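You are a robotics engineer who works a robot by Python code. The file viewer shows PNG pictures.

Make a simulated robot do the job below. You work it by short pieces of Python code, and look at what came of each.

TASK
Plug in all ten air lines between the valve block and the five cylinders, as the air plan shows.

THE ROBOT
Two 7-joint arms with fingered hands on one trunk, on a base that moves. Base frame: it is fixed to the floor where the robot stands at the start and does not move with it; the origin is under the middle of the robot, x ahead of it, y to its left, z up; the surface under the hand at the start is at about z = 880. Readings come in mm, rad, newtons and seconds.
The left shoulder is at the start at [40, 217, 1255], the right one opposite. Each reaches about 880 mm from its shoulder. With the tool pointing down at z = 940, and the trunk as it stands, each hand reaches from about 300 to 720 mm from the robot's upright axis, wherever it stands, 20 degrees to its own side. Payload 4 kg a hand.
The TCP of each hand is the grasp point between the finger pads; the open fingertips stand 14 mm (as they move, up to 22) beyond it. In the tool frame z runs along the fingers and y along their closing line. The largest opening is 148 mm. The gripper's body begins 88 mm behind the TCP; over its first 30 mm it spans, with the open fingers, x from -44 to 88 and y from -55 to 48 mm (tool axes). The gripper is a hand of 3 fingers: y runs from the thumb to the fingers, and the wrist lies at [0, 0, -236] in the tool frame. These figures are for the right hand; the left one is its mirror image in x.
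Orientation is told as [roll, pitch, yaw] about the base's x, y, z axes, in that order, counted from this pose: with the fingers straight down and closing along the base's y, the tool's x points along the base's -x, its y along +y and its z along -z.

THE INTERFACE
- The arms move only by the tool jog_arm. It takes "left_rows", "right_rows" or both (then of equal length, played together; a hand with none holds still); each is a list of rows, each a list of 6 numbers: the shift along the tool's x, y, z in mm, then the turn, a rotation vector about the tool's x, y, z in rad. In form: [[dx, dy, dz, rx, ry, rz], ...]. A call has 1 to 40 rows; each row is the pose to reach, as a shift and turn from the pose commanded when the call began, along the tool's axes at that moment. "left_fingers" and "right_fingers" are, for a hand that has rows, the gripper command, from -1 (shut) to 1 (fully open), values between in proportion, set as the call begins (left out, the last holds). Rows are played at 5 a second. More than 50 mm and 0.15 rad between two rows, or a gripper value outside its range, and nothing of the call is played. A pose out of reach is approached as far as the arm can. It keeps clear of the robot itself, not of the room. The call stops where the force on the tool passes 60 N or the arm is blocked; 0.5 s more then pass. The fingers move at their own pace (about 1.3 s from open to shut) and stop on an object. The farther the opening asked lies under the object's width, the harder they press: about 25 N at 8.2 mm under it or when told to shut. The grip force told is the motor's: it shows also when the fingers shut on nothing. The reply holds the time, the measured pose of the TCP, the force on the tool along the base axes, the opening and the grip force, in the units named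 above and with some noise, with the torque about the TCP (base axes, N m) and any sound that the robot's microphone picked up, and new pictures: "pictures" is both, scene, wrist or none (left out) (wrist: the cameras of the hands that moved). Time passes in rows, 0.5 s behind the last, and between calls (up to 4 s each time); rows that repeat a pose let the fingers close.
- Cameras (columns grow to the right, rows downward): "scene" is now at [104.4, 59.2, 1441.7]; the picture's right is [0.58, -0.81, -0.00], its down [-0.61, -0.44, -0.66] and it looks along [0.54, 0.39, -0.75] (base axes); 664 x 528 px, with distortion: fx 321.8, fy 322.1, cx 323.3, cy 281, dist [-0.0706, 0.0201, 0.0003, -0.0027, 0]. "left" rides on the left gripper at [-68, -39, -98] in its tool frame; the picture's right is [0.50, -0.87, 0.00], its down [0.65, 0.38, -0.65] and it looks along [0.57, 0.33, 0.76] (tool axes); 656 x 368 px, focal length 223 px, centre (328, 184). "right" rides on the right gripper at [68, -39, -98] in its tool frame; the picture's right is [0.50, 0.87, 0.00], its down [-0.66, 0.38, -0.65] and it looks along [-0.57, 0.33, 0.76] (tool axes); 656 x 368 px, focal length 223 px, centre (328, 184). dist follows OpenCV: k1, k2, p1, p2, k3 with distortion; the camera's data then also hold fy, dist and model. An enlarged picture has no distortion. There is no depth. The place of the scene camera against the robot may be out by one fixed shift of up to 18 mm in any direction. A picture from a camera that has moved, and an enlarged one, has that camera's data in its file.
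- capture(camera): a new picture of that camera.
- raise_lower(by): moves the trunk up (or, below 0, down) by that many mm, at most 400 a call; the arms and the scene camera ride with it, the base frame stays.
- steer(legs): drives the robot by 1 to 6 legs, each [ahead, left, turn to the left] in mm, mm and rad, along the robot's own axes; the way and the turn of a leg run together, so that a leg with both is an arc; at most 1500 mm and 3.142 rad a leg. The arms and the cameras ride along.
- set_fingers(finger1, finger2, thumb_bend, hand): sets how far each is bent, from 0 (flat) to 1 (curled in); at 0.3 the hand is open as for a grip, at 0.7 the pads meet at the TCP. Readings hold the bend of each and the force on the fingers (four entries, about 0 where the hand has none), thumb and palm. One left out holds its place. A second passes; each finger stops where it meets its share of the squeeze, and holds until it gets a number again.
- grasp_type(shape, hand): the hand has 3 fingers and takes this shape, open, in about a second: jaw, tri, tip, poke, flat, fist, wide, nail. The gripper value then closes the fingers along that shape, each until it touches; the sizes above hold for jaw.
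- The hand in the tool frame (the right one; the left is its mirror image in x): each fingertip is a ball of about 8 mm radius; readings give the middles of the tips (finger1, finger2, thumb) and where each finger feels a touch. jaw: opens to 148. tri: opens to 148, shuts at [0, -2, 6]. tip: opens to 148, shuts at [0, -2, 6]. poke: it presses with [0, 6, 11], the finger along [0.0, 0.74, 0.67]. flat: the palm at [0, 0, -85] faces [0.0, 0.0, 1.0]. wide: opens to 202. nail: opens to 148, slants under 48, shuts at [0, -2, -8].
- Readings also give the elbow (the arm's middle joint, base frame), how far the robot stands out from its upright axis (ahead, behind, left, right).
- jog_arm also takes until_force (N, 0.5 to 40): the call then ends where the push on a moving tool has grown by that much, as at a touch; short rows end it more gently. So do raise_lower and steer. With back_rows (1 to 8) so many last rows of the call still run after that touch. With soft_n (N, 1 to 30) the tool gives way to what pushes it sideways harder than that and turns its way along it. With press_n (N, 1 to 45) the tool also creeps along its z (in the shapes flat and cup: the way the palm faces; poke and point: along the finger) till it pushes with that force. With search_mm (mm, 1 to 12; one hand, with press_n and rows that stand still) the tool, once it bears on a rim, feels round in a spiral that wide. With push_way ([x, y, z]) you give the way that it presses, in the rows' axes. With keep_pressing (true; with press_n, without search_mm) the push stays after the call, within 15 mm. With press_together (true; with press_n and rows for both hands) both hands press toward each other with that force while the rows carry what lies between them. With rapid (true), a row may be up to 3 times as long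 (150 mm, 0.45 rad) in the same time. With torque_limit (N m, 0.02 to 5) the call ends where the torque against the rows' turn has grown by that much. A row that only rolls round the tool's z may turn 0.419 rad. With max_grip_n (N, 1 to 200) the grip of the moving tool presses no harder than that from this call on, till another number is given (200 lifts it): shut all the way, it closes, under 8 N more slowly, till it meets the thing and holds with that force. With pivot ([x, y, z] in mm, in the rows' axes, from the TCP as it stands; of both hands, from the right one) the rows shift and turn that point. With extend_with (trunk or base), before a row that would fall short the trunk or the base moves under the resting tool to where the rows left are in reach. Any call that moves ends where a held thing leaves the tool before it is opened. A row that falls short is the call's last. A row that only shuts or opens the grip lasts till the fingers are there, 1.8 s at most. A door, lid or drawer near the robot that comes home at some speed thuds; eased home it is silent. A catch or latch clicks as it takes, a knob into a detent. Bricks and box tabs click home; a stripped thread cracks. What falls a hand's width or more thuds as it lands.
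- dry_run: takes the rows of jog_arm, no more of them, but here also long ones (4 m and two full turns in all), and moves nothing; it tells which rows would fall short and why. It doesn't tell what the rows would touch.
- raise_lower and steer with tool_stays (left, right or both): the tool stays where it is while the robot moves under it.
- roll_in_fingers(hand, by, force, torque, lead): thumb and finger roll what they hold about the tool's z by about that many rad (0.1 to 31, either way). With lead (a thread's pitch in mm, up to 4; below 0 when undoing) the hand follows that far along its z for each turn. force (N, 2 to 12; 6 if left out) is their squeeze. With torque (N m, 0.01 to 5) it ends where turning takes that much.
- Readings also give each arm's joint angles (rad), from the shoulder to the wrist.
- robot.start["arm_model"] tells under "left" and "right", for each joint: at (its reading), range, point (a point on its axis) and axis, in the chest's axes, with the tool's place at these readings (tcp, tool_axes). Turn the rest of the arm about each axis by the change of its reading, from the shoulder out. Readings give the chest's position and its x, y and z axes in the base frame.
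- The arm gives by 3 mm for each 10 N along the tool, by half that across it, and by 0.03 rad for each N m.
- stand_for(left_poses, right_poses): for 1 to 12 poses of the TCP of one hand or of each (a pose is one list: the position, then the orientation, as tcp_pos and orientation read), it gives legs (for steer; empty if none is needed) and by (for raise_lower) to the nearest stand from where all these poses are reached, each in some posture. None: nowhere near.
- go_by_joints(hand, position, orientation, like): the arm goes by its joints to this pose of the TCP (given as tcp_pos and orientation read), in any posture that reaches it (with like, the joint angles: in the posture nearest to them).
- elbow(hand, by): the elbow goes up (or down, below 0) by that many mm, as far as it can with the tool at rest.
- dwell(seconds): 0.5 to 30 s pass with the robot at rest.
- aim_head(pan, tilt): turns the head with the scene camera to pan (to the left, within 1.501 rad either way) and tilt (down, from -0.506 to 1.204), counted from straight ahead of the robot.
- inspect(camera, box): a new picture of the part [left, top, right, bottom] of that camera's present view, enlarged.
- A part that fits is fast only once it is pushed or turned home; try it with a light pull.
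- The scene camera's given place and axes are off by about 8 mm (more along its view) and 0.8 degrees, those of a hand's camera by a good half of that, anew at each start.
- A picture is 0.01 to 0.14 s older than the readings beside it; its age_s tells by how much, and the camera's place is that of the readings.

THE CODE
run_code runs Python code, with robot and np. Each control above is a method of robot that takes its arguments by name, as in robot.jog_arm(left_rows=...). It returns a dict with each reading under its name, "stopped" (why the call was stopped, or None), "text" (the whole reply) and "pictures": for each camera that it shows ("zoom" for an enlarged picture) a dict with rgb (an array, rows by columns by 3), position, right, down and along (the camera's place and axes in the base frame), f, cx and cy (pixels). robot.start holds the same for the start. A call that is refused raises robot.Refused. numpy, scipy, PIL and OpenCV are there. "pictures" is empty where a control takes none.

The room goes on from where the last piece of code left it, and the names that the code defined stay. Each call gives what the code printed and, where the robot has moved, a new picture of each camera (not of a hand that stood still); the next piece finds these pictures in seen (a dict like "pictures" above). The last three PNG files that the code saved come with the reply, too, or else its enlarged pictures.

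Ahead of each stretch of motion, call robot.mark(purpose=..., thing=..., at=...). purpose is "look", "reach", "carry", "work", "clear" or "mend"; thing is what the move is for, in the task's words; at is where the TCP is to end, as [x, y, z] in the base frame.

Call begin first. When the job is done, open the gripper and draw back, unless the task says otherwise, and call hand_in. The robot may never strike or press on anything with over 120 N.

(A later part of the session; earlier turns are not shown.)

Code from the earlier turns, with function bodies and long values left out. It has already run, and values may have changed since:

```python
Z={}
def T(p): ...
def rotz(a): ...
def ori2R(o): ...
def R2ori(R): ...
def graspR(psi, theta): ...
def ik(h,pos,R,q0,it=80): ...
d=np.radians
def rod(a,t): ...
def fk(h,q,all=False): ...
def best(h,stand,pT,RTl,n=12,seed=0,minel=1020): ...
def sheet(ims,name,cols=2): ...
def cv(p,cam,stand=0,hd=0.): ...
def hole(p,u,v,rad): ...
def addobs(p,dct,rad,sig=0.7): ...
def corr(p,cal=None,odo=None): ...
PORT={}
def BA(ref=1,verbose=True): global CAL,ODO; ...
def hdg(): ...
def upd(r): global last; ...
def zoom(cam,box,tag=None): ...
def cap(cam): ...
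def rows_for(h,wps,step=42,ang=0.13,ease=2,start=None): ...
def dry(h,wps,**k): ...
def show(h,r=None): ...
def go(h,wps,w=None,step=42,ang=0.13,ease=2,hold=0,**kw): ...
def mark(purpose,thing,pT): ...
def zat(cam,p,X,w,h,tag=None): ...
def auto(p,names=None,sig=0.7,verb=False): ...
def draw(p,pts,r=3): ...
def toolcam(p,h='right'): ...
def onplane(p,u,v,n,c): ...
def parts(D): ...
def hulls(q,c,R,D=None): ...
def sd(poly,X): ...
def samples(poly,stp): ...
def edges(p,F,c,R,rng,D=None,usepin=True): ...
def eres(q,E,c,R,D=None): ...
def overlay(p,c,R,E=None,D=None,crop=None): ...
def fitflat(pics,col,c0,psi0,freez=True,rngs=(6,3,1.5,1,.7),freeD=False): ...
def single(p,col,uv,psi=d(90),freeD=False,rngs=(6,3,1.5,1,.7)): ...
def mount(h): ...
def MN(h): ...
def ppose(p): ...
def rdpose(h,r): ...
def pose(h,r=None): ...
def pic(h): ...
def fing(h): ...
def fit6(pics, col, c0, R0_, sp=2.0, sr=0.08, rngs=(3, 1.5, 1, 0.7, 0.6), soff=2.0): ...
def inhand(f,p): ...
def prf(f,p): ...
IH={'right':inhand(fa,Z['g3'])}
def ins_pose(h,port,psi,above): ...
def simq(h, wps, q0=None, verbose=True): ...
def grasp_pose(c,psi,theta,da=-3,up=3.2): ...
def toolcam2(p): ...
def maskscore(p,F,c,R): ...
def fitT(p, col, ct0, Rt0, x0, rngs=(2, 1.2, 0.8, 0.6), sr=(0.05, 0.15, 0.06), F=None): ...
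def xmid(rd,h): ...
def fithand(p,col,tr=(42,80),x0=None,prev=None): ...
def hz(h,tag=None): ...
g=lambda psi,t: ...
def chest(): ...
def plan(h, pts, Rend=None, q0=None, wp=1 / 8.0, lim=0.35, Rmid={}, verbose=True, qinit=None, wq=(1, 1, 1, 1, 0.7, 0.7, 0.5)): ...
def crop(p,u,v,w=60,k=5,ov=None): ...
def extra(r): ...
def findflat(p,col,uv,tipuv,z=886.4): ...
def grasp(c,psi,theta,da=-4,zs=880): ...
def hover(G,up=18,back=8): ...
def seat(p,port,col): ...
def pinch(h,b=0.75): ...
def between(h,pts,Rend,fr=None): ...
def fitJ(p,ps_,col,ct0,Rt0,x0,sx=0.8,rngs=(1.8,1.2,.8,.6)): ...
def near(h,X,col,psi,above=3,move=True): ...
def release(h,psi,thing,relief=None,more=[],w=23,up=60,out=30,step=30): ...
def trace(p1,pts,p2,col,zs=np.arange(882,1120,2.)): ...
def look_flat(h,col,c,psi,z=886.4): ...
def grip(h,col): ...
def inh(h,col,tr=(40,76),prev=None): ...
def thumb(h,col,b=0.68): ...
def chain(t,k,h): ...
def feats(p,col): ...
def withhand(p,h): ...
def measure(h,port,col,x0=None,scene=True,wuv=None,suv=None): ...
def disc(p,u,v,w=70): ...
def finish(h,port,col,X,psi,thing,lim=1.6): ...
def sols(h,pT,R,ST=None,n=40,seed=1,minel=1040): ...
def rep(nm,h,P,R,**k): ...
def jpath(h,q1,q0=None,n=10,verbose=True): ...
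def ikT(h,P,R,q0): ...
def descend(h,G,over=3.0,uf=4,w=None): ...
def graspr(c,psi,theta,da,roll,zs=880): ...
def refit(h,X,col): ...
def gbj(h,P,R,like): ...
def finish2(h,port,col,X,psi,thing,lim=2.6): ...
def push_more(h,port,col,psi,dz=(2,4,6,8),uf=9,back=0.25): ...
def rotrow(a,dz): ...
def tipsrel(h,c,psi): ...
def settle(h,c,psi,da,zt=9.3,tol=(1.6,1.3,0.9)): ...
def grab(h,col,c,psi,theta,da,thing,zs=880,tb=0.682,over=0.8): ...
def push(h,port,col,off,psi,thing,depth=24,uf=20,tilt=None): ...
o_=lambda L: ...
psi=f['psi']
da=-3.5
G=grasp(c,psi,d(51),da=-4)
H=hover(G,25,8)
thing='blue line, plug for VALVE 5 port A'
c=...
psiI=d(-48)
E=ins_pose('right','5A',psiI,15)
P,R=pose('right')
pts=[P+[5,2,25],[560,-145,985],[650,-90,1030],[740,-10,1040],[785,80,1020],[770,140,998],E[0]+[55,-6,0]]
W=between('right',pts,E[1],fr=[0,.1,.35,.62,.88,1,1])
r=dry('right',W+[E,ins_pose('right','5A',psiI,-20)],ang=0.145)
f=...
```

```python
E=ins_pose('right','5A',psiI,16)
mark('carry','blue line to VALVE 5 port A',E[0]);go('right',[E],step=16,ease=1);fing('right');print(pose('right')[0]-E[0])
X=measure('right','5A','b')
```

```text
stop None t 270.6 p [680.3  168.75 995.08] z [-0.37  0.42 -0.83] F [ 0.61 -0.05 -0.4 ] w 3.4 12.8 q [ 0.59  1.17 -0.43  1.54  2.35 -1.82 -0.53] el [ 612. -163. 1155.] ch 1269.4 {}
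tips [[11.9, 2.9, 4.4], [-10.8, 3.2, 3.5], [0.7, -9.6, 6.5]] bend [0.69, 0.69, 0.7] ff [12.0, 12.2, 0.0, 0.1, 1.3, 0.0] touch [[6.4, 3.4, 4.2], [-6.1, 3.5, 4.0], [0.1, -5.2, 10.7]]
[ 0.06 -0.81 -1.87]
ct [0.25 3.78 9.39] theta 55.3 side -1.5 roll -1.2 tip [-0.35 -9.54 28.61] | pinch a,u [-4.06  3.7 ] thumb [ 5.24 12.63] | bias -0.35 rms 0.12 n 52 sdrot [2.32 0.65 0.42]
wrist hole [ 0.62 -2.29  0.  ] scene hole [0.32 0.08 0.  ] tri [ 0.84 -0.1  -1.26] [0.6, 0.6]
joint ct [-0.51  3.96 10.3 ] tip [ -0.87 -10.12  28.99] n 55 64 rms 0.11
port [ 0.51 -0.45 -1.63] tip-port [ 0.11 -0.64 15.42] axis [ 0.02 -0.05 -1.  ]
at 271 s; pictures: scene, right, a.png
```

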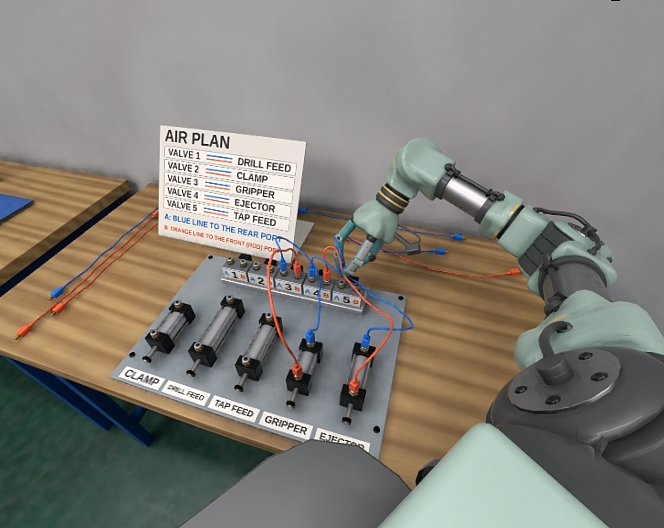

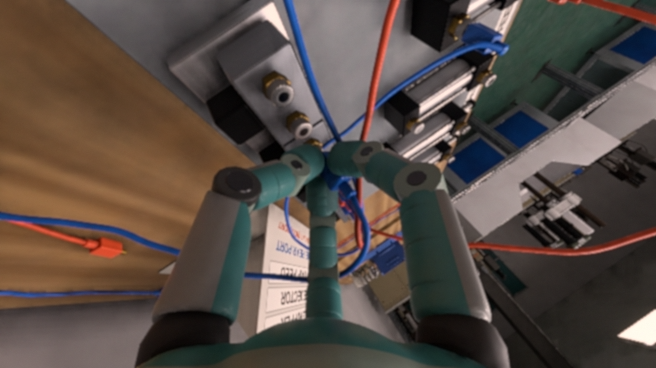

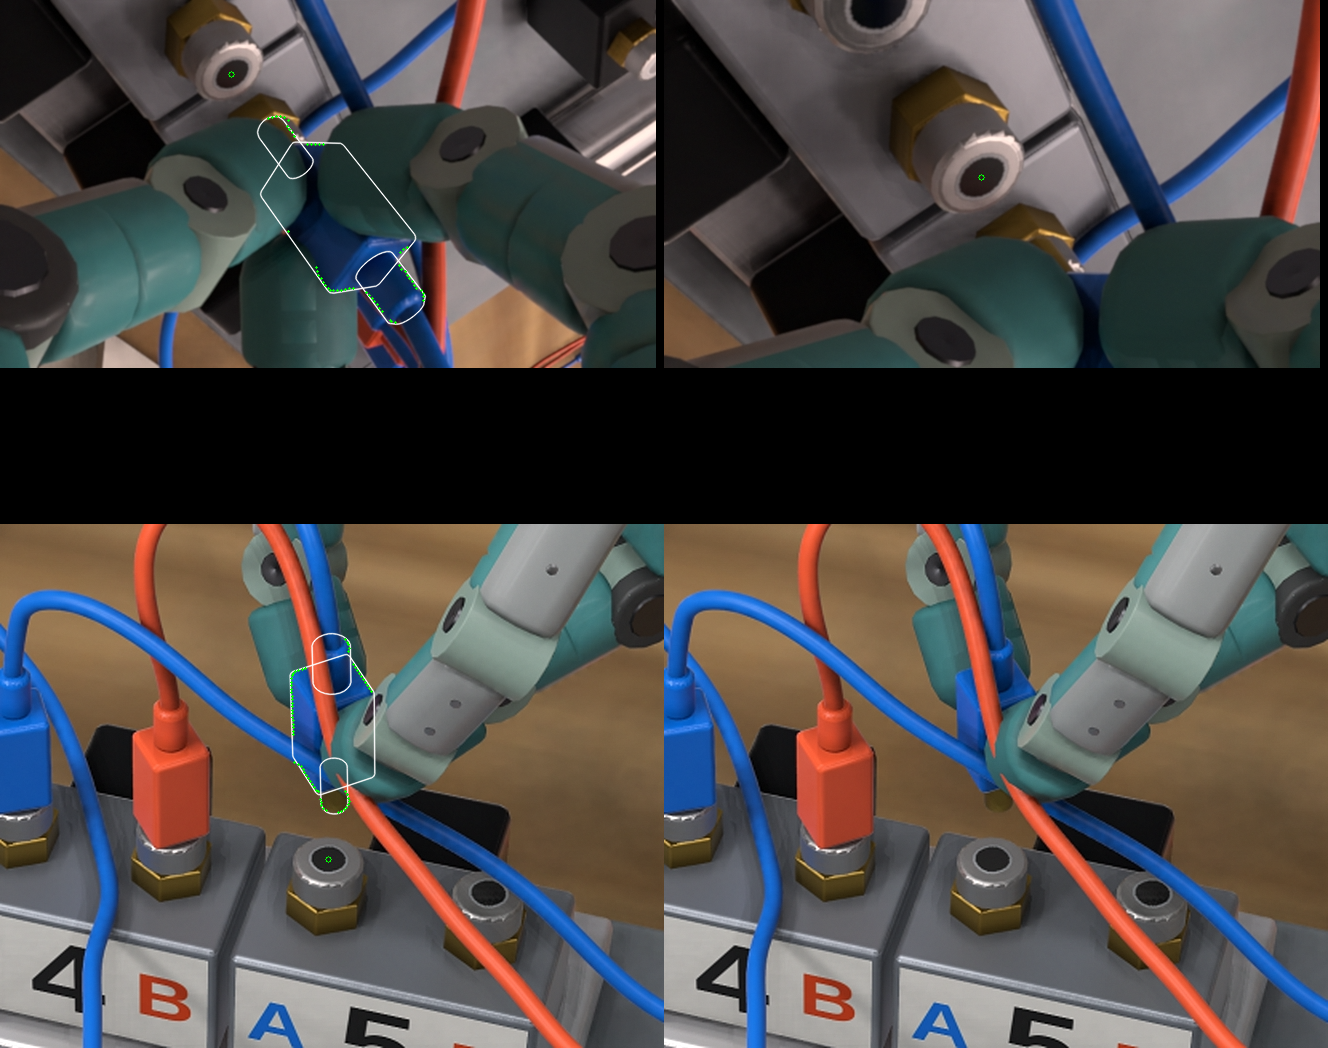

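```python
r=finish2('right','5A','b',X,psiI,'blue line into VALVE 5 port A')
```

```text
stop None t 272.1 p [682.38 168.55 982.66] z [-0.41  0.44 -0.8 ] F [-0.31  0.8   0.  ] w 3.4 12.6 q [ 0.57  1.14 -0.41  1.48  2.38 -1.85 -0.64] el [ 610. -161. 1145.] ch 1269.4 {}
tips [[11.9, 2.9, 4.4], [-10.8, 3.2, 3.5], [0.7, -9.6, 6.5]] bend [0.69, 0.69, 0.7] ff [12.1, 12.1, 0.0, 0.1, 1.4, 0.0] touch [[6.9, 2.7, 4.2], [-5.9, 3.7, 3.9], [-0.1, -4.4, 10.6]]
tip-port [0.98 1.01 3.52] axis [-0.01  0.03 -1.  ] n 52 shift in hand [-0.01  0.1  -0.09]
joint ct [-0.5   3.92 10.14] tip [-0.93 -9.86 29.05] n 54 57 rms 0.13
tip-port [1.2  0.38 3.49] axis [-0.    0.01 -1.  ]
stop None t 275.1 p [680.07 167.87 964.96] z [-0.33  0.36 -0.87] F [ 2.48 -1.99 17.8 ] w 7.3 15.4 q [ 0.59  1.12 -0.47  1.54  2.24 -1.84 -0.58] el [ 614. -154. 1140.] ch 1269.2 {'heard': 'snap'}
tips [[10.6, 3.7, 3.8], [-11.1, 4.8, 3.6], [-0.6, -14.3, 5.0]] bend [0.69, 0.69, 0.67] ff [16.0, 15.5, 0.0, 0.0, 0.0, 0.0] touch [[7.1, 3.9, 2.6], [-6.7, 4.9, 2.9], None]
tilt 8 went [ -2.31  -0.67 -17.7 ] heard snap
5A gap 2.4 xy [-0.01  0.08] n 18
at 275 s; pictures: scene, right, refit.png, near.png, a.png
```

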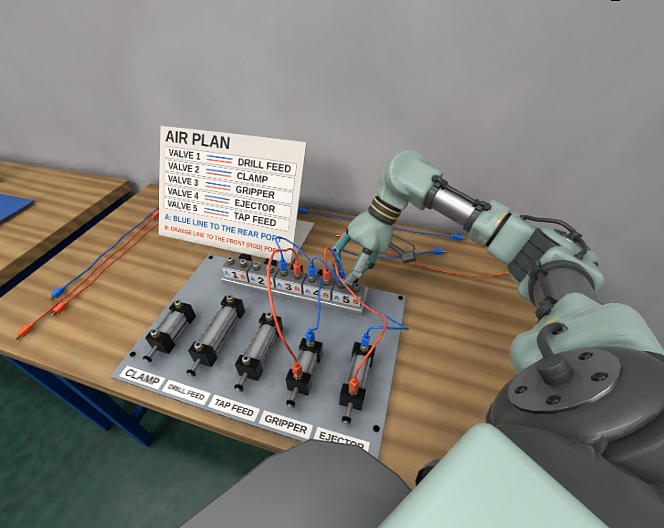

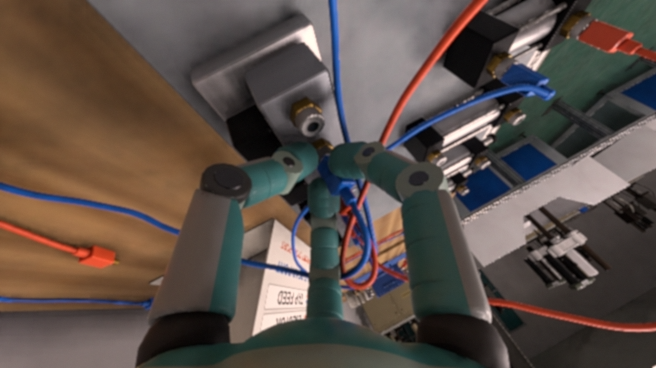

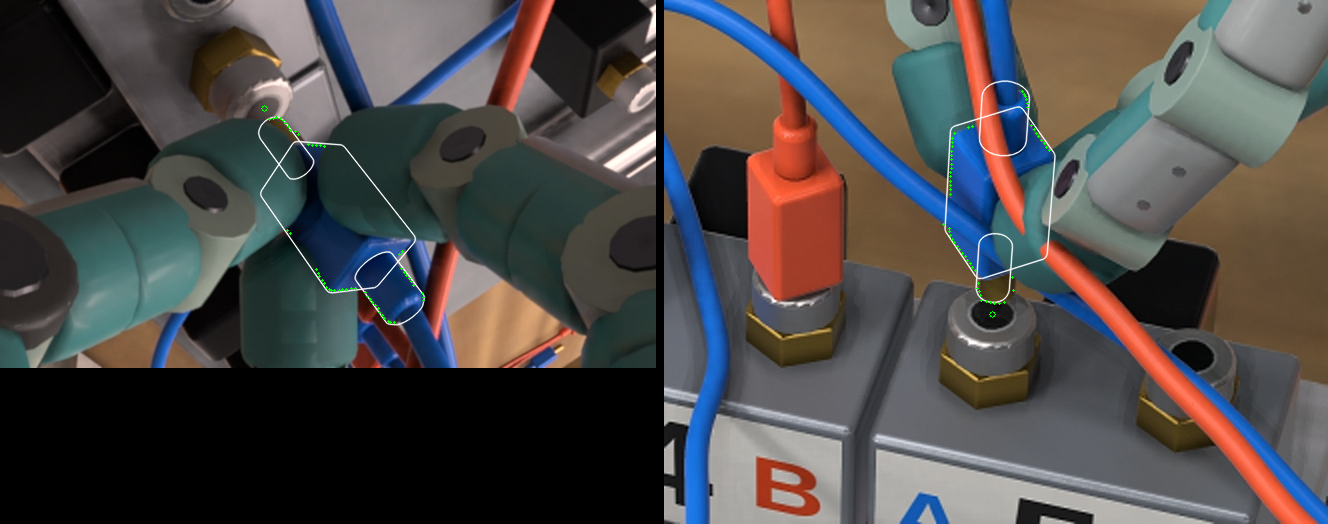

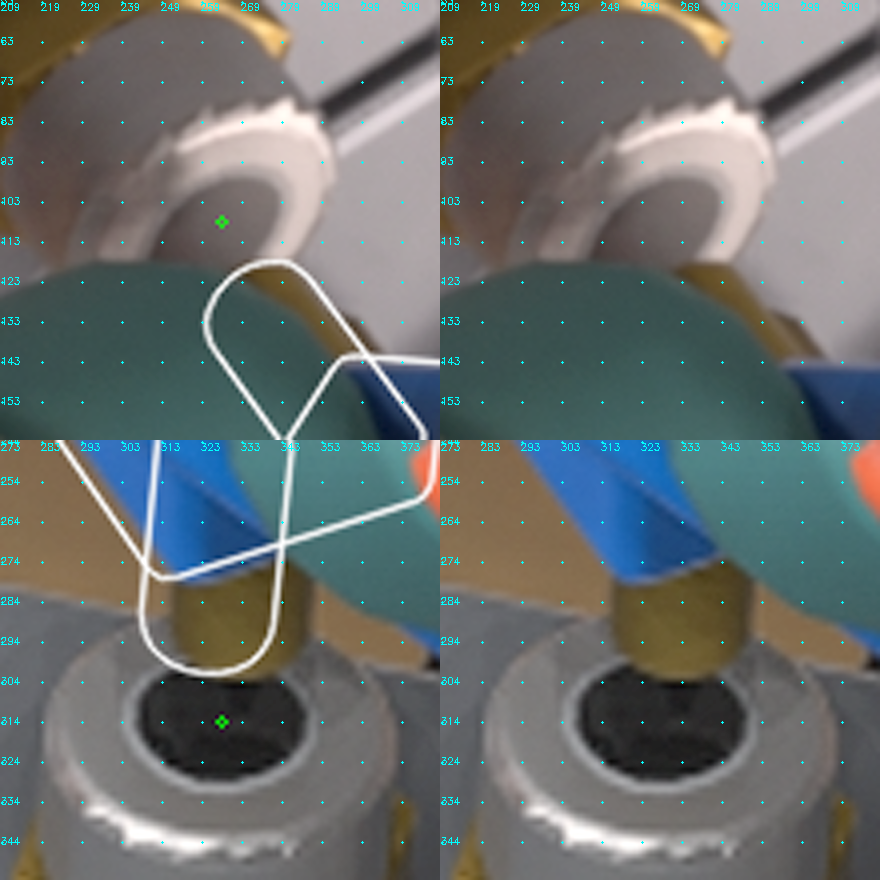

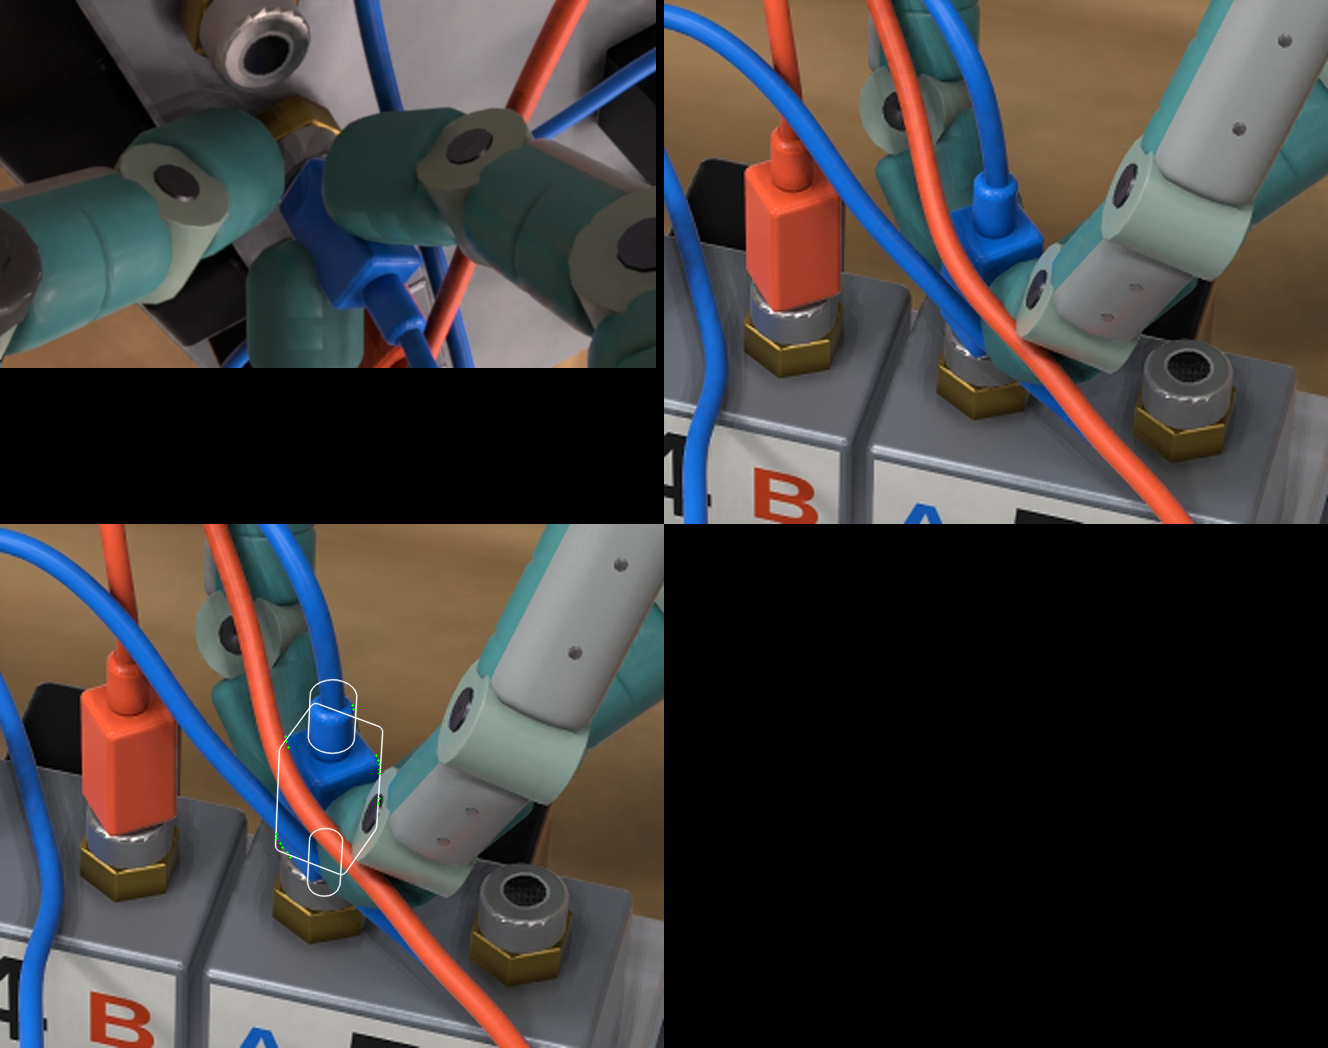

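```python
r=release('right',psiI,'blue line at VALVE 5 port A',up=105,out=72,w=25);fing('right')
im=seat(zat('scene',cap('scene'),PORT['5A']+[0,0,15],50,40),'5A','b')
sheet([im,zoom('scene',[300,195,500,355],'s1')],'a.png')
```

```text
stop None t 277.3 p [ 729.26  116.24 1072.59] z [-0.33  0.35 -0.88] F [-0.61  0.05  0.5 ] w 23.7 0.1 q [ 0.87  1.27 -0.56  1.41  2.56 -2.15 -0.49] el [ 626. -171. 1209.] ch 1268.8 {}
heard None
tips [[18.2, 10.3, 5.7], [-17.3, 9.6, 5.9], [0.1, -19.8, 5.4]] bend [0.63, 0.63, 0.64] ff [0.1, 0.0, 0.0, 0.1, 0.1, 0.0] touch None
5A gap -0.1 xy [0.08 0.11] n 95
at 277 s; pictures: scene, right, a.png
```

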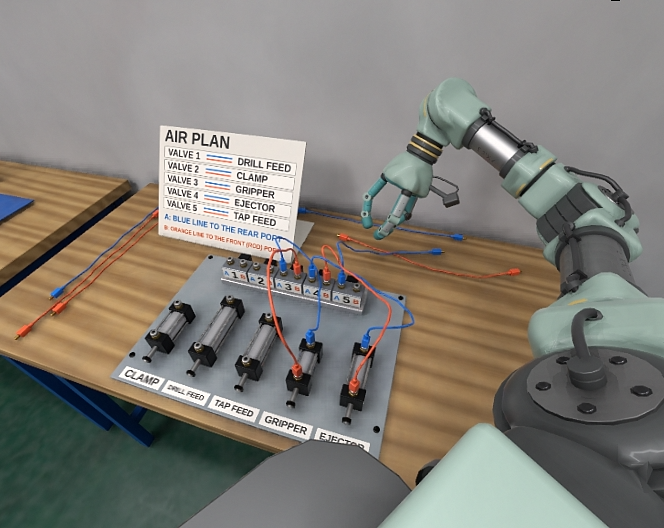

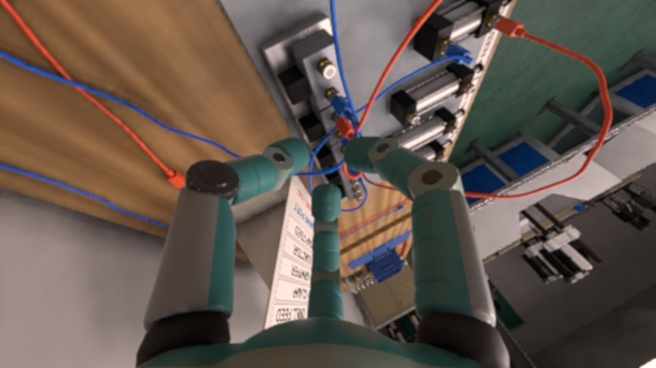

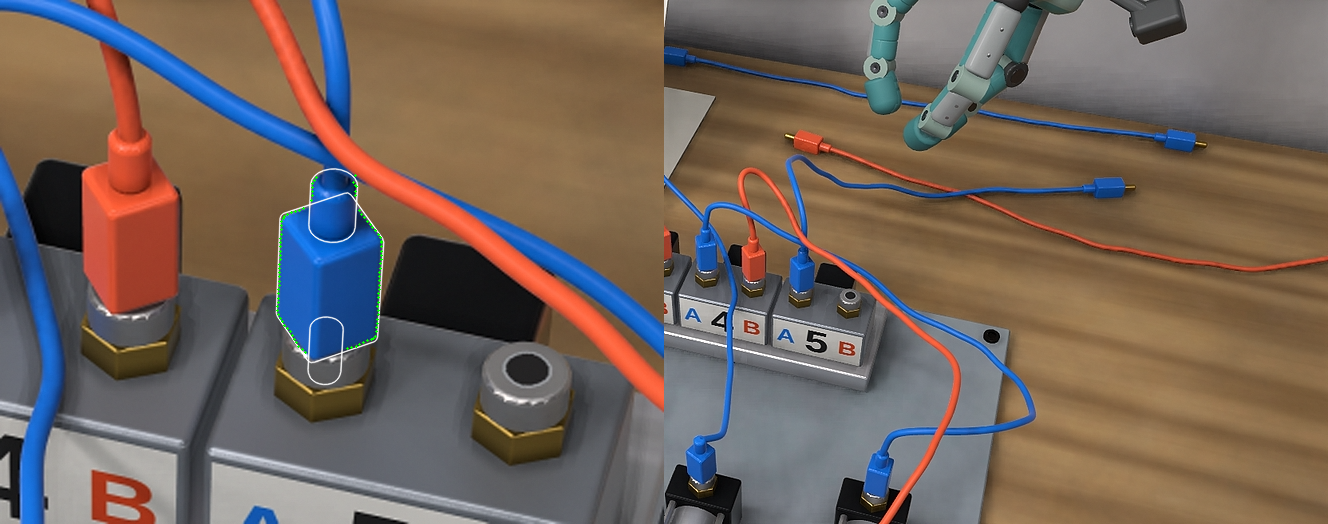

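```python
p=zoom('scene',[420,237,458,267],'s2');f=findflat(p,'b',(330,262),(470,255));c=f['c'].copy();psi=f['psi']
ps_=zoom('scene',[215,230,365,390],'s3');pw=pic('right')
sheet([overlay(p,f['c'],f['R']),ps_],'a.png')
for t in(47,42): rep('b4F %d'%t,'right',*grasp(c,psi,d(t)),n=20)
trace(pw,[(540,40),(570,55),(595,72),(605,95),(607,125),(598,150),(580,172),(550,187),(520,193),(480,196),(400,190),(372,180)],cap('scene'),'o',zs=np.arange(940,1160,1.))
```

```text
plug [918.1  -33.59 886.4 ] psi -71.4 rms 0.33 [144]
b4F 47 | +1 m 0.23 [ 1.04  0.62 -0.27  0.27  2.31  1.81  1.21] el1141 | -1 m 0.22 [ 1.11  0.68 -1.06  0.25  1.02 -1.79 -0.7 ] el1149
b4F 42 | +1 m 0.39 [ 1.3   0.78 -2.09  0.43 -2.21  1.63  1.53] el1181 | -1 m 0.39 [ 1.02  0.5   0.67  0.43 -0.55 -1.73 -1.06] el1126
(540, 40) [array([445., 198., 996.]), array([ 573.,  112., 1062.])]
(570, 55) [array([ 563.,  119., 1077.])]
(595, 72) [array([ 436.,  209., 1056.]), array([ 556.,  126., 1092.])]
(605, 95) [array([ 442.,  220., 1079.]), array([ 555.,  136., 1104.])]
(607, 125) [array([ 458.,  231., 1103.]), array([ 530.,  172., 1114.]), array([ 553.,  152., 1117.])]
(598, 150) []
(580, 172) []
(550, 187) [array([ 524.,  262., 1124.])]
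(520, 193) [array([ 333.,  574., 1080.])]
(480, 196) [array([ 391.,  605., 1037.]), array([ 579.,  275., 1096.])]
(400, 190) [array([ 638.,  313., 1028.]), array([ 679.,  182., 1076.])]
(372, 180) [array([659., 334., 981.]), array([ 694.,  178., 1058.])]
at 277 s; pictures: a.png
```

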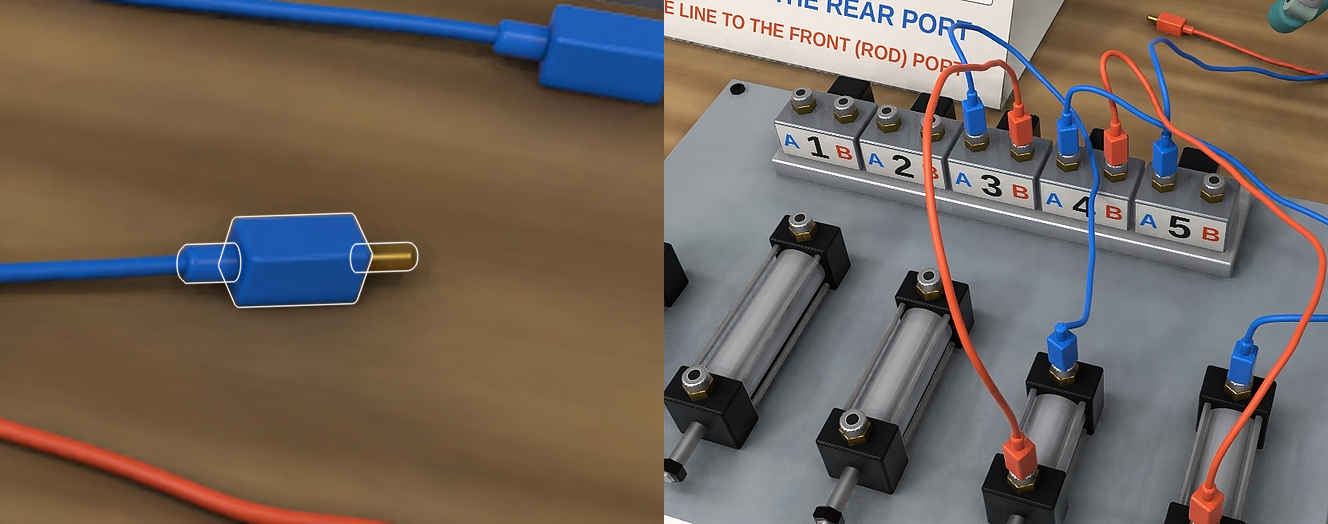

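```python
psiG=d(-64);G=grasp(c,psiG,d(45),da=-4);H=hover(G,25,8);P,R=pose('right')
W=between('right',[[765,95,1070],[835,35,1020],[c[0]-20,c[1]+25,955],H[0]],H[1],fr=[.15,.55,.93,1])
simq('right',W+[G],verbose=True);r=dry('right',W+[G])
thing='blue line, plug for TAP FEED rear port'
if 'every row' in r['text']:
    mark('reach',thing,H[0]);go('right',W,w=27,ang=0.13)
    f=look_flat('right','b',c,psi)
    if np.linalg.norm(f['c']-c)<5 and f['n'][0]>30:
        c=0.75*f['c']+0.25*c
        f=grab('right','b',c,psiG,d(45),-3.8,thing)
```

```text
True [ 0.91  1.25 -0.58  1.39  2.53 -2.2  -0.45] [ 630. -165. 1207.]
True [ 0.97  1.23 -0.62  1.36  2.49 -2.27 -0.4 ] [ 633. -157. 1211.]
True [ 1.04  1.21 -0.68  1.33  2.43 -2.36 -0.35] [ 636. -148. 1215.]
True [ 1.06  1.2  -0.72  1.31  2.35 -2.42 -0.31] [ 637. -142. 1215.]
True [ 1.06  1.18 -0.74  1.3   2.24 -2.44 -0.3 ] [ 638. -137. 1211.]
True [ 1.04  1.16 -0.76  1.29  2.12 -2.45 -0.29] [ 638. -130. 1204.]
True [ 1.02  1.13 -0.77  1.26  1.98 -2.46 -0.29] [ 638. -121. 1195.]
True [ 1.    1.09 -0.79  1.22  1.83 -2.45 -0.3 ] [ 637. -108. 1185.]
True [ 0.99  1.04 -0.8   1.15  1.66 -2.42 -0.33] [ 636.  -93. 1173.]
True [ 0.97  0.98 -0.83  1.05  1.46 -2.34 -0.39] [ 633.  -76. 1160.]
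True [ 0.96  0.92 -0.88  0.89  1.24 -2.18 -0.49] [ 629.  -55. 1147.]
True [ 0.96  0.88 -0.92  0.77  1.13 -2.04 -0.56] [ 625.  -43. 1138.]
True [ 0.95  0.86 -0.94  0.72  1.11 -1.97 -0.59] [ 623.  -39. 1134.]
13 every row is in reach
right fingertips at the last pose, as now bent (base frame): [[879.0, 192.0, 889.0], [906.0, 216.0, 889.0], [906.0, 188.0, 911.0]]
stop None t 280.4 p [913.72 -23.79 924.97] z [ 0.31 -0.63 -0.71] F [-0.07  0.12 -0.6 ] w 25.7 0.1 q [ 0.96  0.91 -0.92  0.83  1.18 -2.1  -0.53] el [ 624.  -49. 1144.] ch 1267.1 {}
plug [919.73 -35.98 886.39] psi -71.6 rms 0.27 [103] moved [ 1.63 -2.39]
stop None t 282.2 p [918.66 -32.51 900.18] z [ 0.31 -0.63 -0.71] F [-0.38  0.93  0.2 ] w 25.7 0.1 q [ 0.94  0.89 -0.94  0.76  1.12 -1.97 -0.58] el [ 622.  -45. 1135.] ch 1267.1 {}
tips [[18.8, 9.8, 6.2], [-18.3, 10.8, 6.2], [0.0, -20.6, 6.0]] bend [0.63, 0.62, 0.63] ff [0.1, 0.2, 0.0, 0.1, 0.0, 0.1] touch None
off [ 0.54  0.4  -0.88]
tips [[-6.1, -17.7, 8.4], [-6.2, 19.1, 8.5]]
stop None t 283.1 p [918.63 -32.25 900.19] z [ 0.31 -0.63 -0.71] F [-0.54 -0.89 -0.6 ] w 11.0 11.3 q [ 0.94  0.89 -0.94  0.76  1.12 -1.98 -0.58] el [ 622.  -45. 1135.] ch 1267.1 {}
tips [[11.1, 2.2, 2.1], [-11.6, 2.6, 3.3], [0.0, -20.6, 6.0]] bend [0.7, 0.7, 0.63] ff [11.3, 11.4, 0.1, 0.0, 0.0, 0.0] touch [[6.0, 2.2, 2.1], [-6.4, 2.5, 2.0], None]
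ct [-0.02  0.83  9.16] theta 43.9 side 2.2 roll -1.8 tip [  0.9  -16.01  25.38] | pinch a,u [-5.62  3.56] thumb [13.24 17.15] | bias -0.30 rms 0.14 n 84 sdrot [1.99 1.08 0.66]
at 283 s; pictures: scene, right, a.png
```

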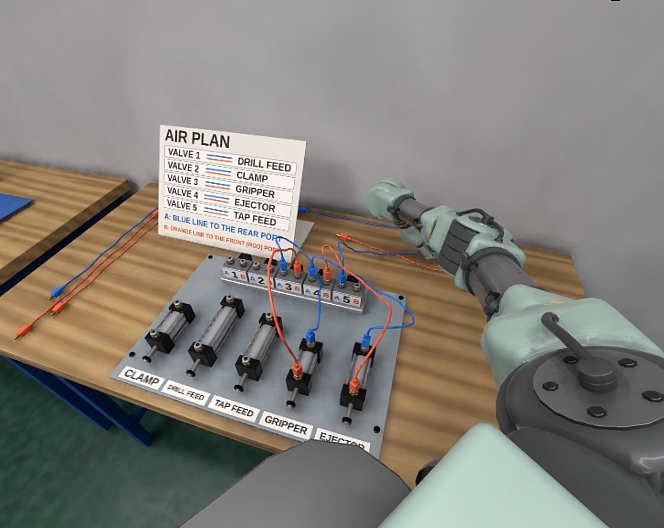

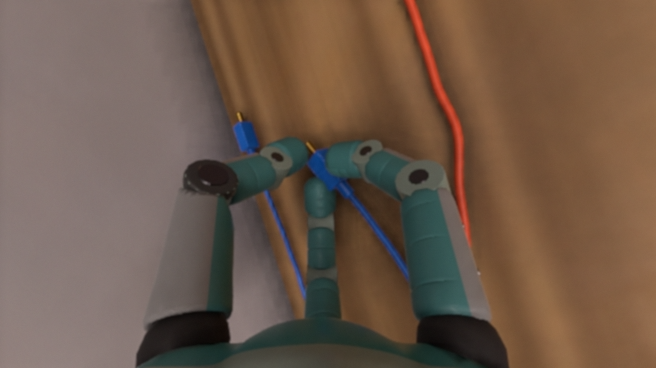

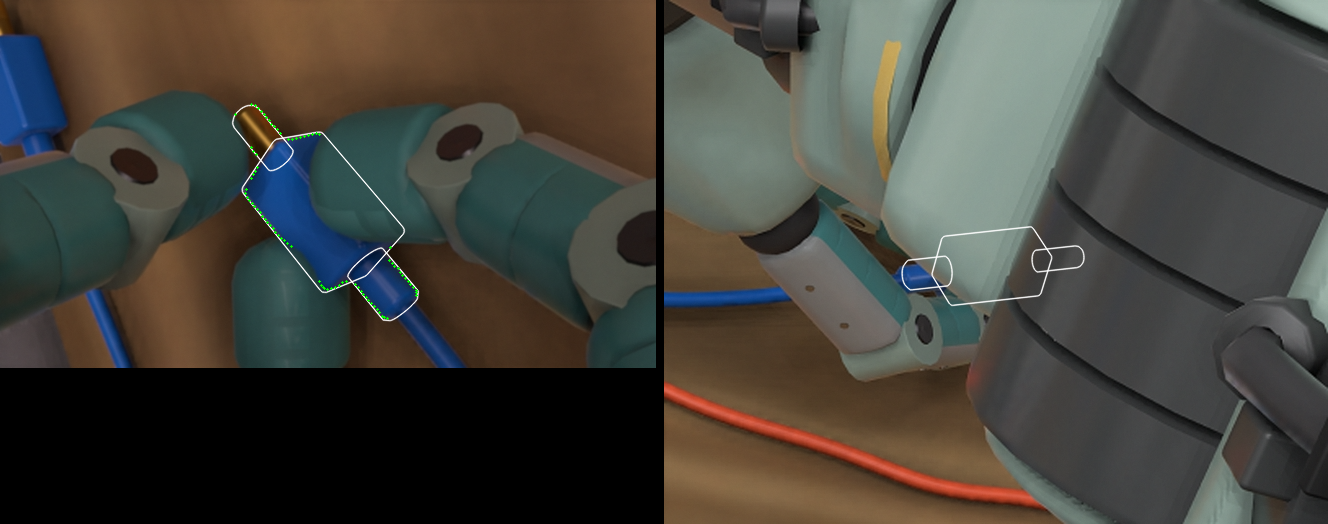

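```python
f=thumb('right','b',0.686)
psiI=d(-52);E=ins_pose('right','taR',psiI,18);P,R=pose('right');print(E[0],E[1][:,2])
pts=[P+[-4,4,25],[880,0,995],[800,55,1090],[700,120,1135],[615,175,1115],[580,220,1055],[567,262,1010],E[0]]
W=between('right',pts,E[1],fr=[0,.12,.4,.7,.93,1,1,1])
for p_,R_ in W: print(p_.round(),R_[:,2],'cam',(p_+R_@[68,-39,-98]).round(),'wr',(p_+R_@[0,0,-236]).round(),'thk',(p_+R_@[0,-50,-38]).round())
r=dry('right',W+[ins_pose('right','taR',psiI,-20)]);print(simq('right',W,verbose=False))
if 'every row' in r['text'] and 48<np.degrees(np.arcsin(IH['right'][1][2,0]))<62:
    mark('carry','blue line to TAP FEED rear port',E[0]);go('right',W,step=36,ang=0.12);fing('right');print(pose('right')[0]-E[0])
    X=measure('right','taR','b')
```

```text
stop None t 284.0 p [918.6  -32.36 900.29] z [ 0.31 -0.63 -0.71] F [-0.27 -0.24 -0.4 ] w 3.4 12.3 q [ 0.94  0.89 -0.94  0.76  1.12 -1.98 -0.58] el [ 621.  -46. 1133.] ch 1267.1 {}
tips [[10.8, 3.9, 1.9], [-12.2, 4.4, 3.2], [0.4, -10.3, 5.2]] bend [0.7, 0.69, 0.69] ff [11.6, 11.5, 0.1, 0.0, 2.6, 0.1] touch [[5.7, 2.6, 2.1], [-6.6, 4.3, 2.2], [0.7, -4.7, 9.7]]
ct [-0.08  3.74  9.78] theta 52.2 side 2.4 roll -2.3 tip [  0.89 -10.59  28.25] | pinch a,u [-5.98  4.11] thumb [ 5.   13.88] | bias -0.27 rms 0.15 n 58 sdrot [2.33 0.65 0.48]
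[558.88 289.03 990.74] [-0.33  0.52 -0.79]
[915. -28. 925.] [ 0.31 -0.63 -0.71] cam [ 835.  -21. 1022.] wr [ 841.  121. 1092.] thk [918. -36. 988.]
[880.   0. 995.] [ 0.26 -0.51 -0.82] cam [ 809.   -9. 1098.] wr [ 819.  121. 1188.] thk [ 889.  -17. 1055.]
[ 800.   55. 1090.] [ 0.09 -0.18 -0.98] cam [ 751.    6. 1195.] wr [ 778.   98. 1321.] thk [ 821.   20. 1137.]
[ 700.  120. 1135.] [-0.12  0.19 -0.97] cam [ 676.   32. 1221.] wr [ 728.   75. 1365.] thk [ 731.   72. 1161.]
[ 615.  175. 1115.] [-0.28  0.45 -0.85] cam [ 607.   65. 1175.] wr [ 682.   69. 1315.] thk [ 651.  124. 1121.]
[ 580.  220. 1055.] [-0.33  0.52 -0.79] cam [ 576.  105. 1106.] wr [ 658.   98. 1241.] thk [ 617.  169. 1054.]
[ 567.  262. 1010.] [-0.33  0.52 -0.79] cam [ 563.  147. 1061.] wr [ 645.  140. 1196.] thk [ 604.  211. 1009.]
[559. 289. 991.] [-0.33  0.52 -0.79] cam [ 555.  174. 1041.] wr [ 637.  167. 1177.] thk [596. 238. 990.]
20 every row is in reach
right fingertips at the last pose, as now bent (base frame): [[457.0, 417.0, 954.0], [471.0, 435.0, 954.0], [471.0, 420.0, 942.0]]
[ 0.62  0.91 -0.49  1.89  1.97 -1.65 -0.14]
stop None t 288.6 p [556.84 289.15 990.2 ] z [-0.33  0.52 -0.79] F [0.29 0.34 0.7 ] w 2.2 12.4 q [ 0.92  1.1  -0.99  1.9   1.98 -1.25 -0.28] el [ 627. -115. 1167.] ch 1268.6 {}
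tips [[10.8, 3.9, 1.9], [-12.2, 4.4, 3.2], [0.1, -8.2, 5.4]] bend [0.7, 0.69, 0.69] ff [10.9, 11.0, 0.0, 0.1, 1.6, 0.1] touch [[5.9, 4.2, 1.7], [-6.7, 3.6, 2.0], [0.0, -4.1, 10.4]]
[-2.04  0.11 -0.54]
ct [-0.08  4.66  9.47] theta 55.2 side 2.9 roll -2.9 tip [ 1.11 -8.69 28.65] | pinch a,u [-5.42  4.38] thumb [ 4.01 12.87] | bias -0.37 rms 0.08 n 45 sdrot [2.13 0.65 0.51]
wrist hole [-0.38 -1.17  0.  ] scene hole [-0.12 -0.04  0.  ] tri [-0.16 -0.1  -0.48] [0.4, 0.4]
joint ct [-0.54  4.61  9.82] tip [ 1.09 -9.71 28.26] n 59 65 rms 0.08
port [-0.38 -0.27 -0.7 ] tip-port [-2.32  0.82 18.69] axis [-0.03 -0.02 -1.  ]
at 289 s; pictures: scene, right, a.png
```

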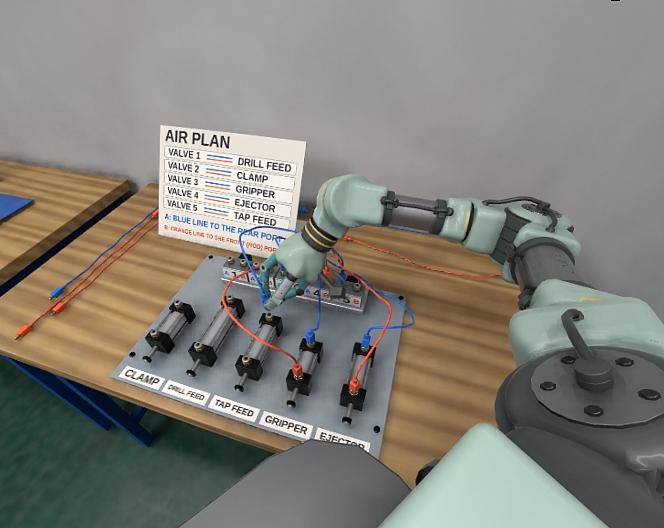

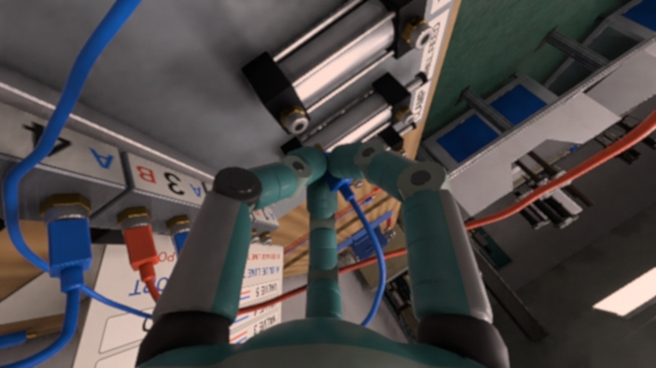

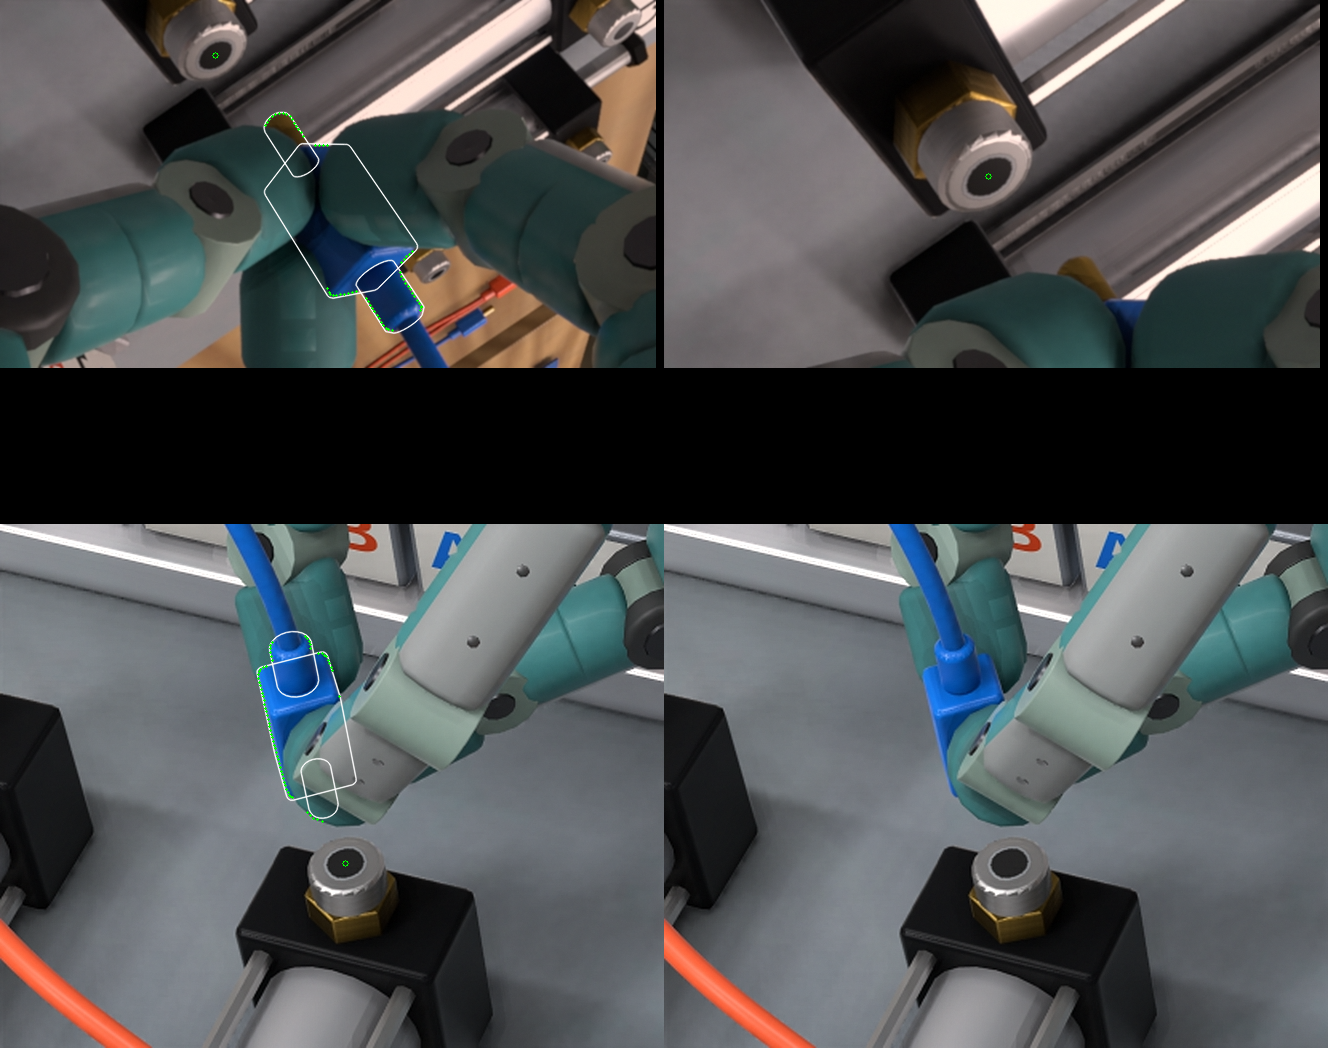

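```python
r=finish2('right','taR','b',X,psiI,'blue line into TAP FEED rear port')
```

```text
stop None t 289.8 p [559.4  290.48 975.82] z [-0.33  0.52 -0.79] F [ 0.19 -0.46  0.1 ] w 2.2 11.9 q [ 0.88  1.09 -0.99  1.87  1.96 -1.23 -0.38] el [ 625. -114. 1162.] ch 1268.6 {}
tips [[10.8, 3.9, 1.9], [-12.2, 4.4, 3.2], [0.1, -8.2, 5.4]] bend [0.7, 0.69, 0.69] ff [11.0, 11.0, 0.0, 0.0, 1.5, 0.0] touch [[6.5, 3.8, 2.2], [-8.0, 4.2, 2.1], [0.1, -4.3, 9.3]]
tip-port [0.75 2.73 4.33] axis [ 0.01  0.01 -1.  ] n 61 shift in hand [-0.02  0.07  0.04]
joint ct [-0.28  4.5   9.44] tip [ 1.17 -9.69 27.99] n 58 49 rms 0.11
tip-port [0.74 2.29 4.53] axis [ 0.01  0.01 -1.  ]
stop None t 292.8 p [558.7  287.18 954.43] z [-0.27  0.41 -0.87] F [-0.33 -1.26 17.5 ] w 6.0 14.8 q [ 0.95  1.03 -1.06  1.87  1.89 -1.36 -0.23] el [ 627.  -93. 1160.] ch 1268.3 {'heard': 'snap'}
tips [[10.4, 4.6, 1.0], [-12.9, 3.7, 1.6], [-0.4, -12.9, 5.5]] bend [0.7, 0.69, 0.68] ff [14.7, 14.1, 0.0, 0.0, 0.6, 0.0] touch [[5.4, 6.6, 3.5], [-6.8, 4.1, 1.9], [-0.8, -6.1, 10.1]]
tilt 9 went [ -0.7   -3.3  -21.39] heard snap
taR gap 2.1 xy [-0.01  0.02] n 28
at 293 s; pictures: scene, right, refit.png, near.png, a.png
```

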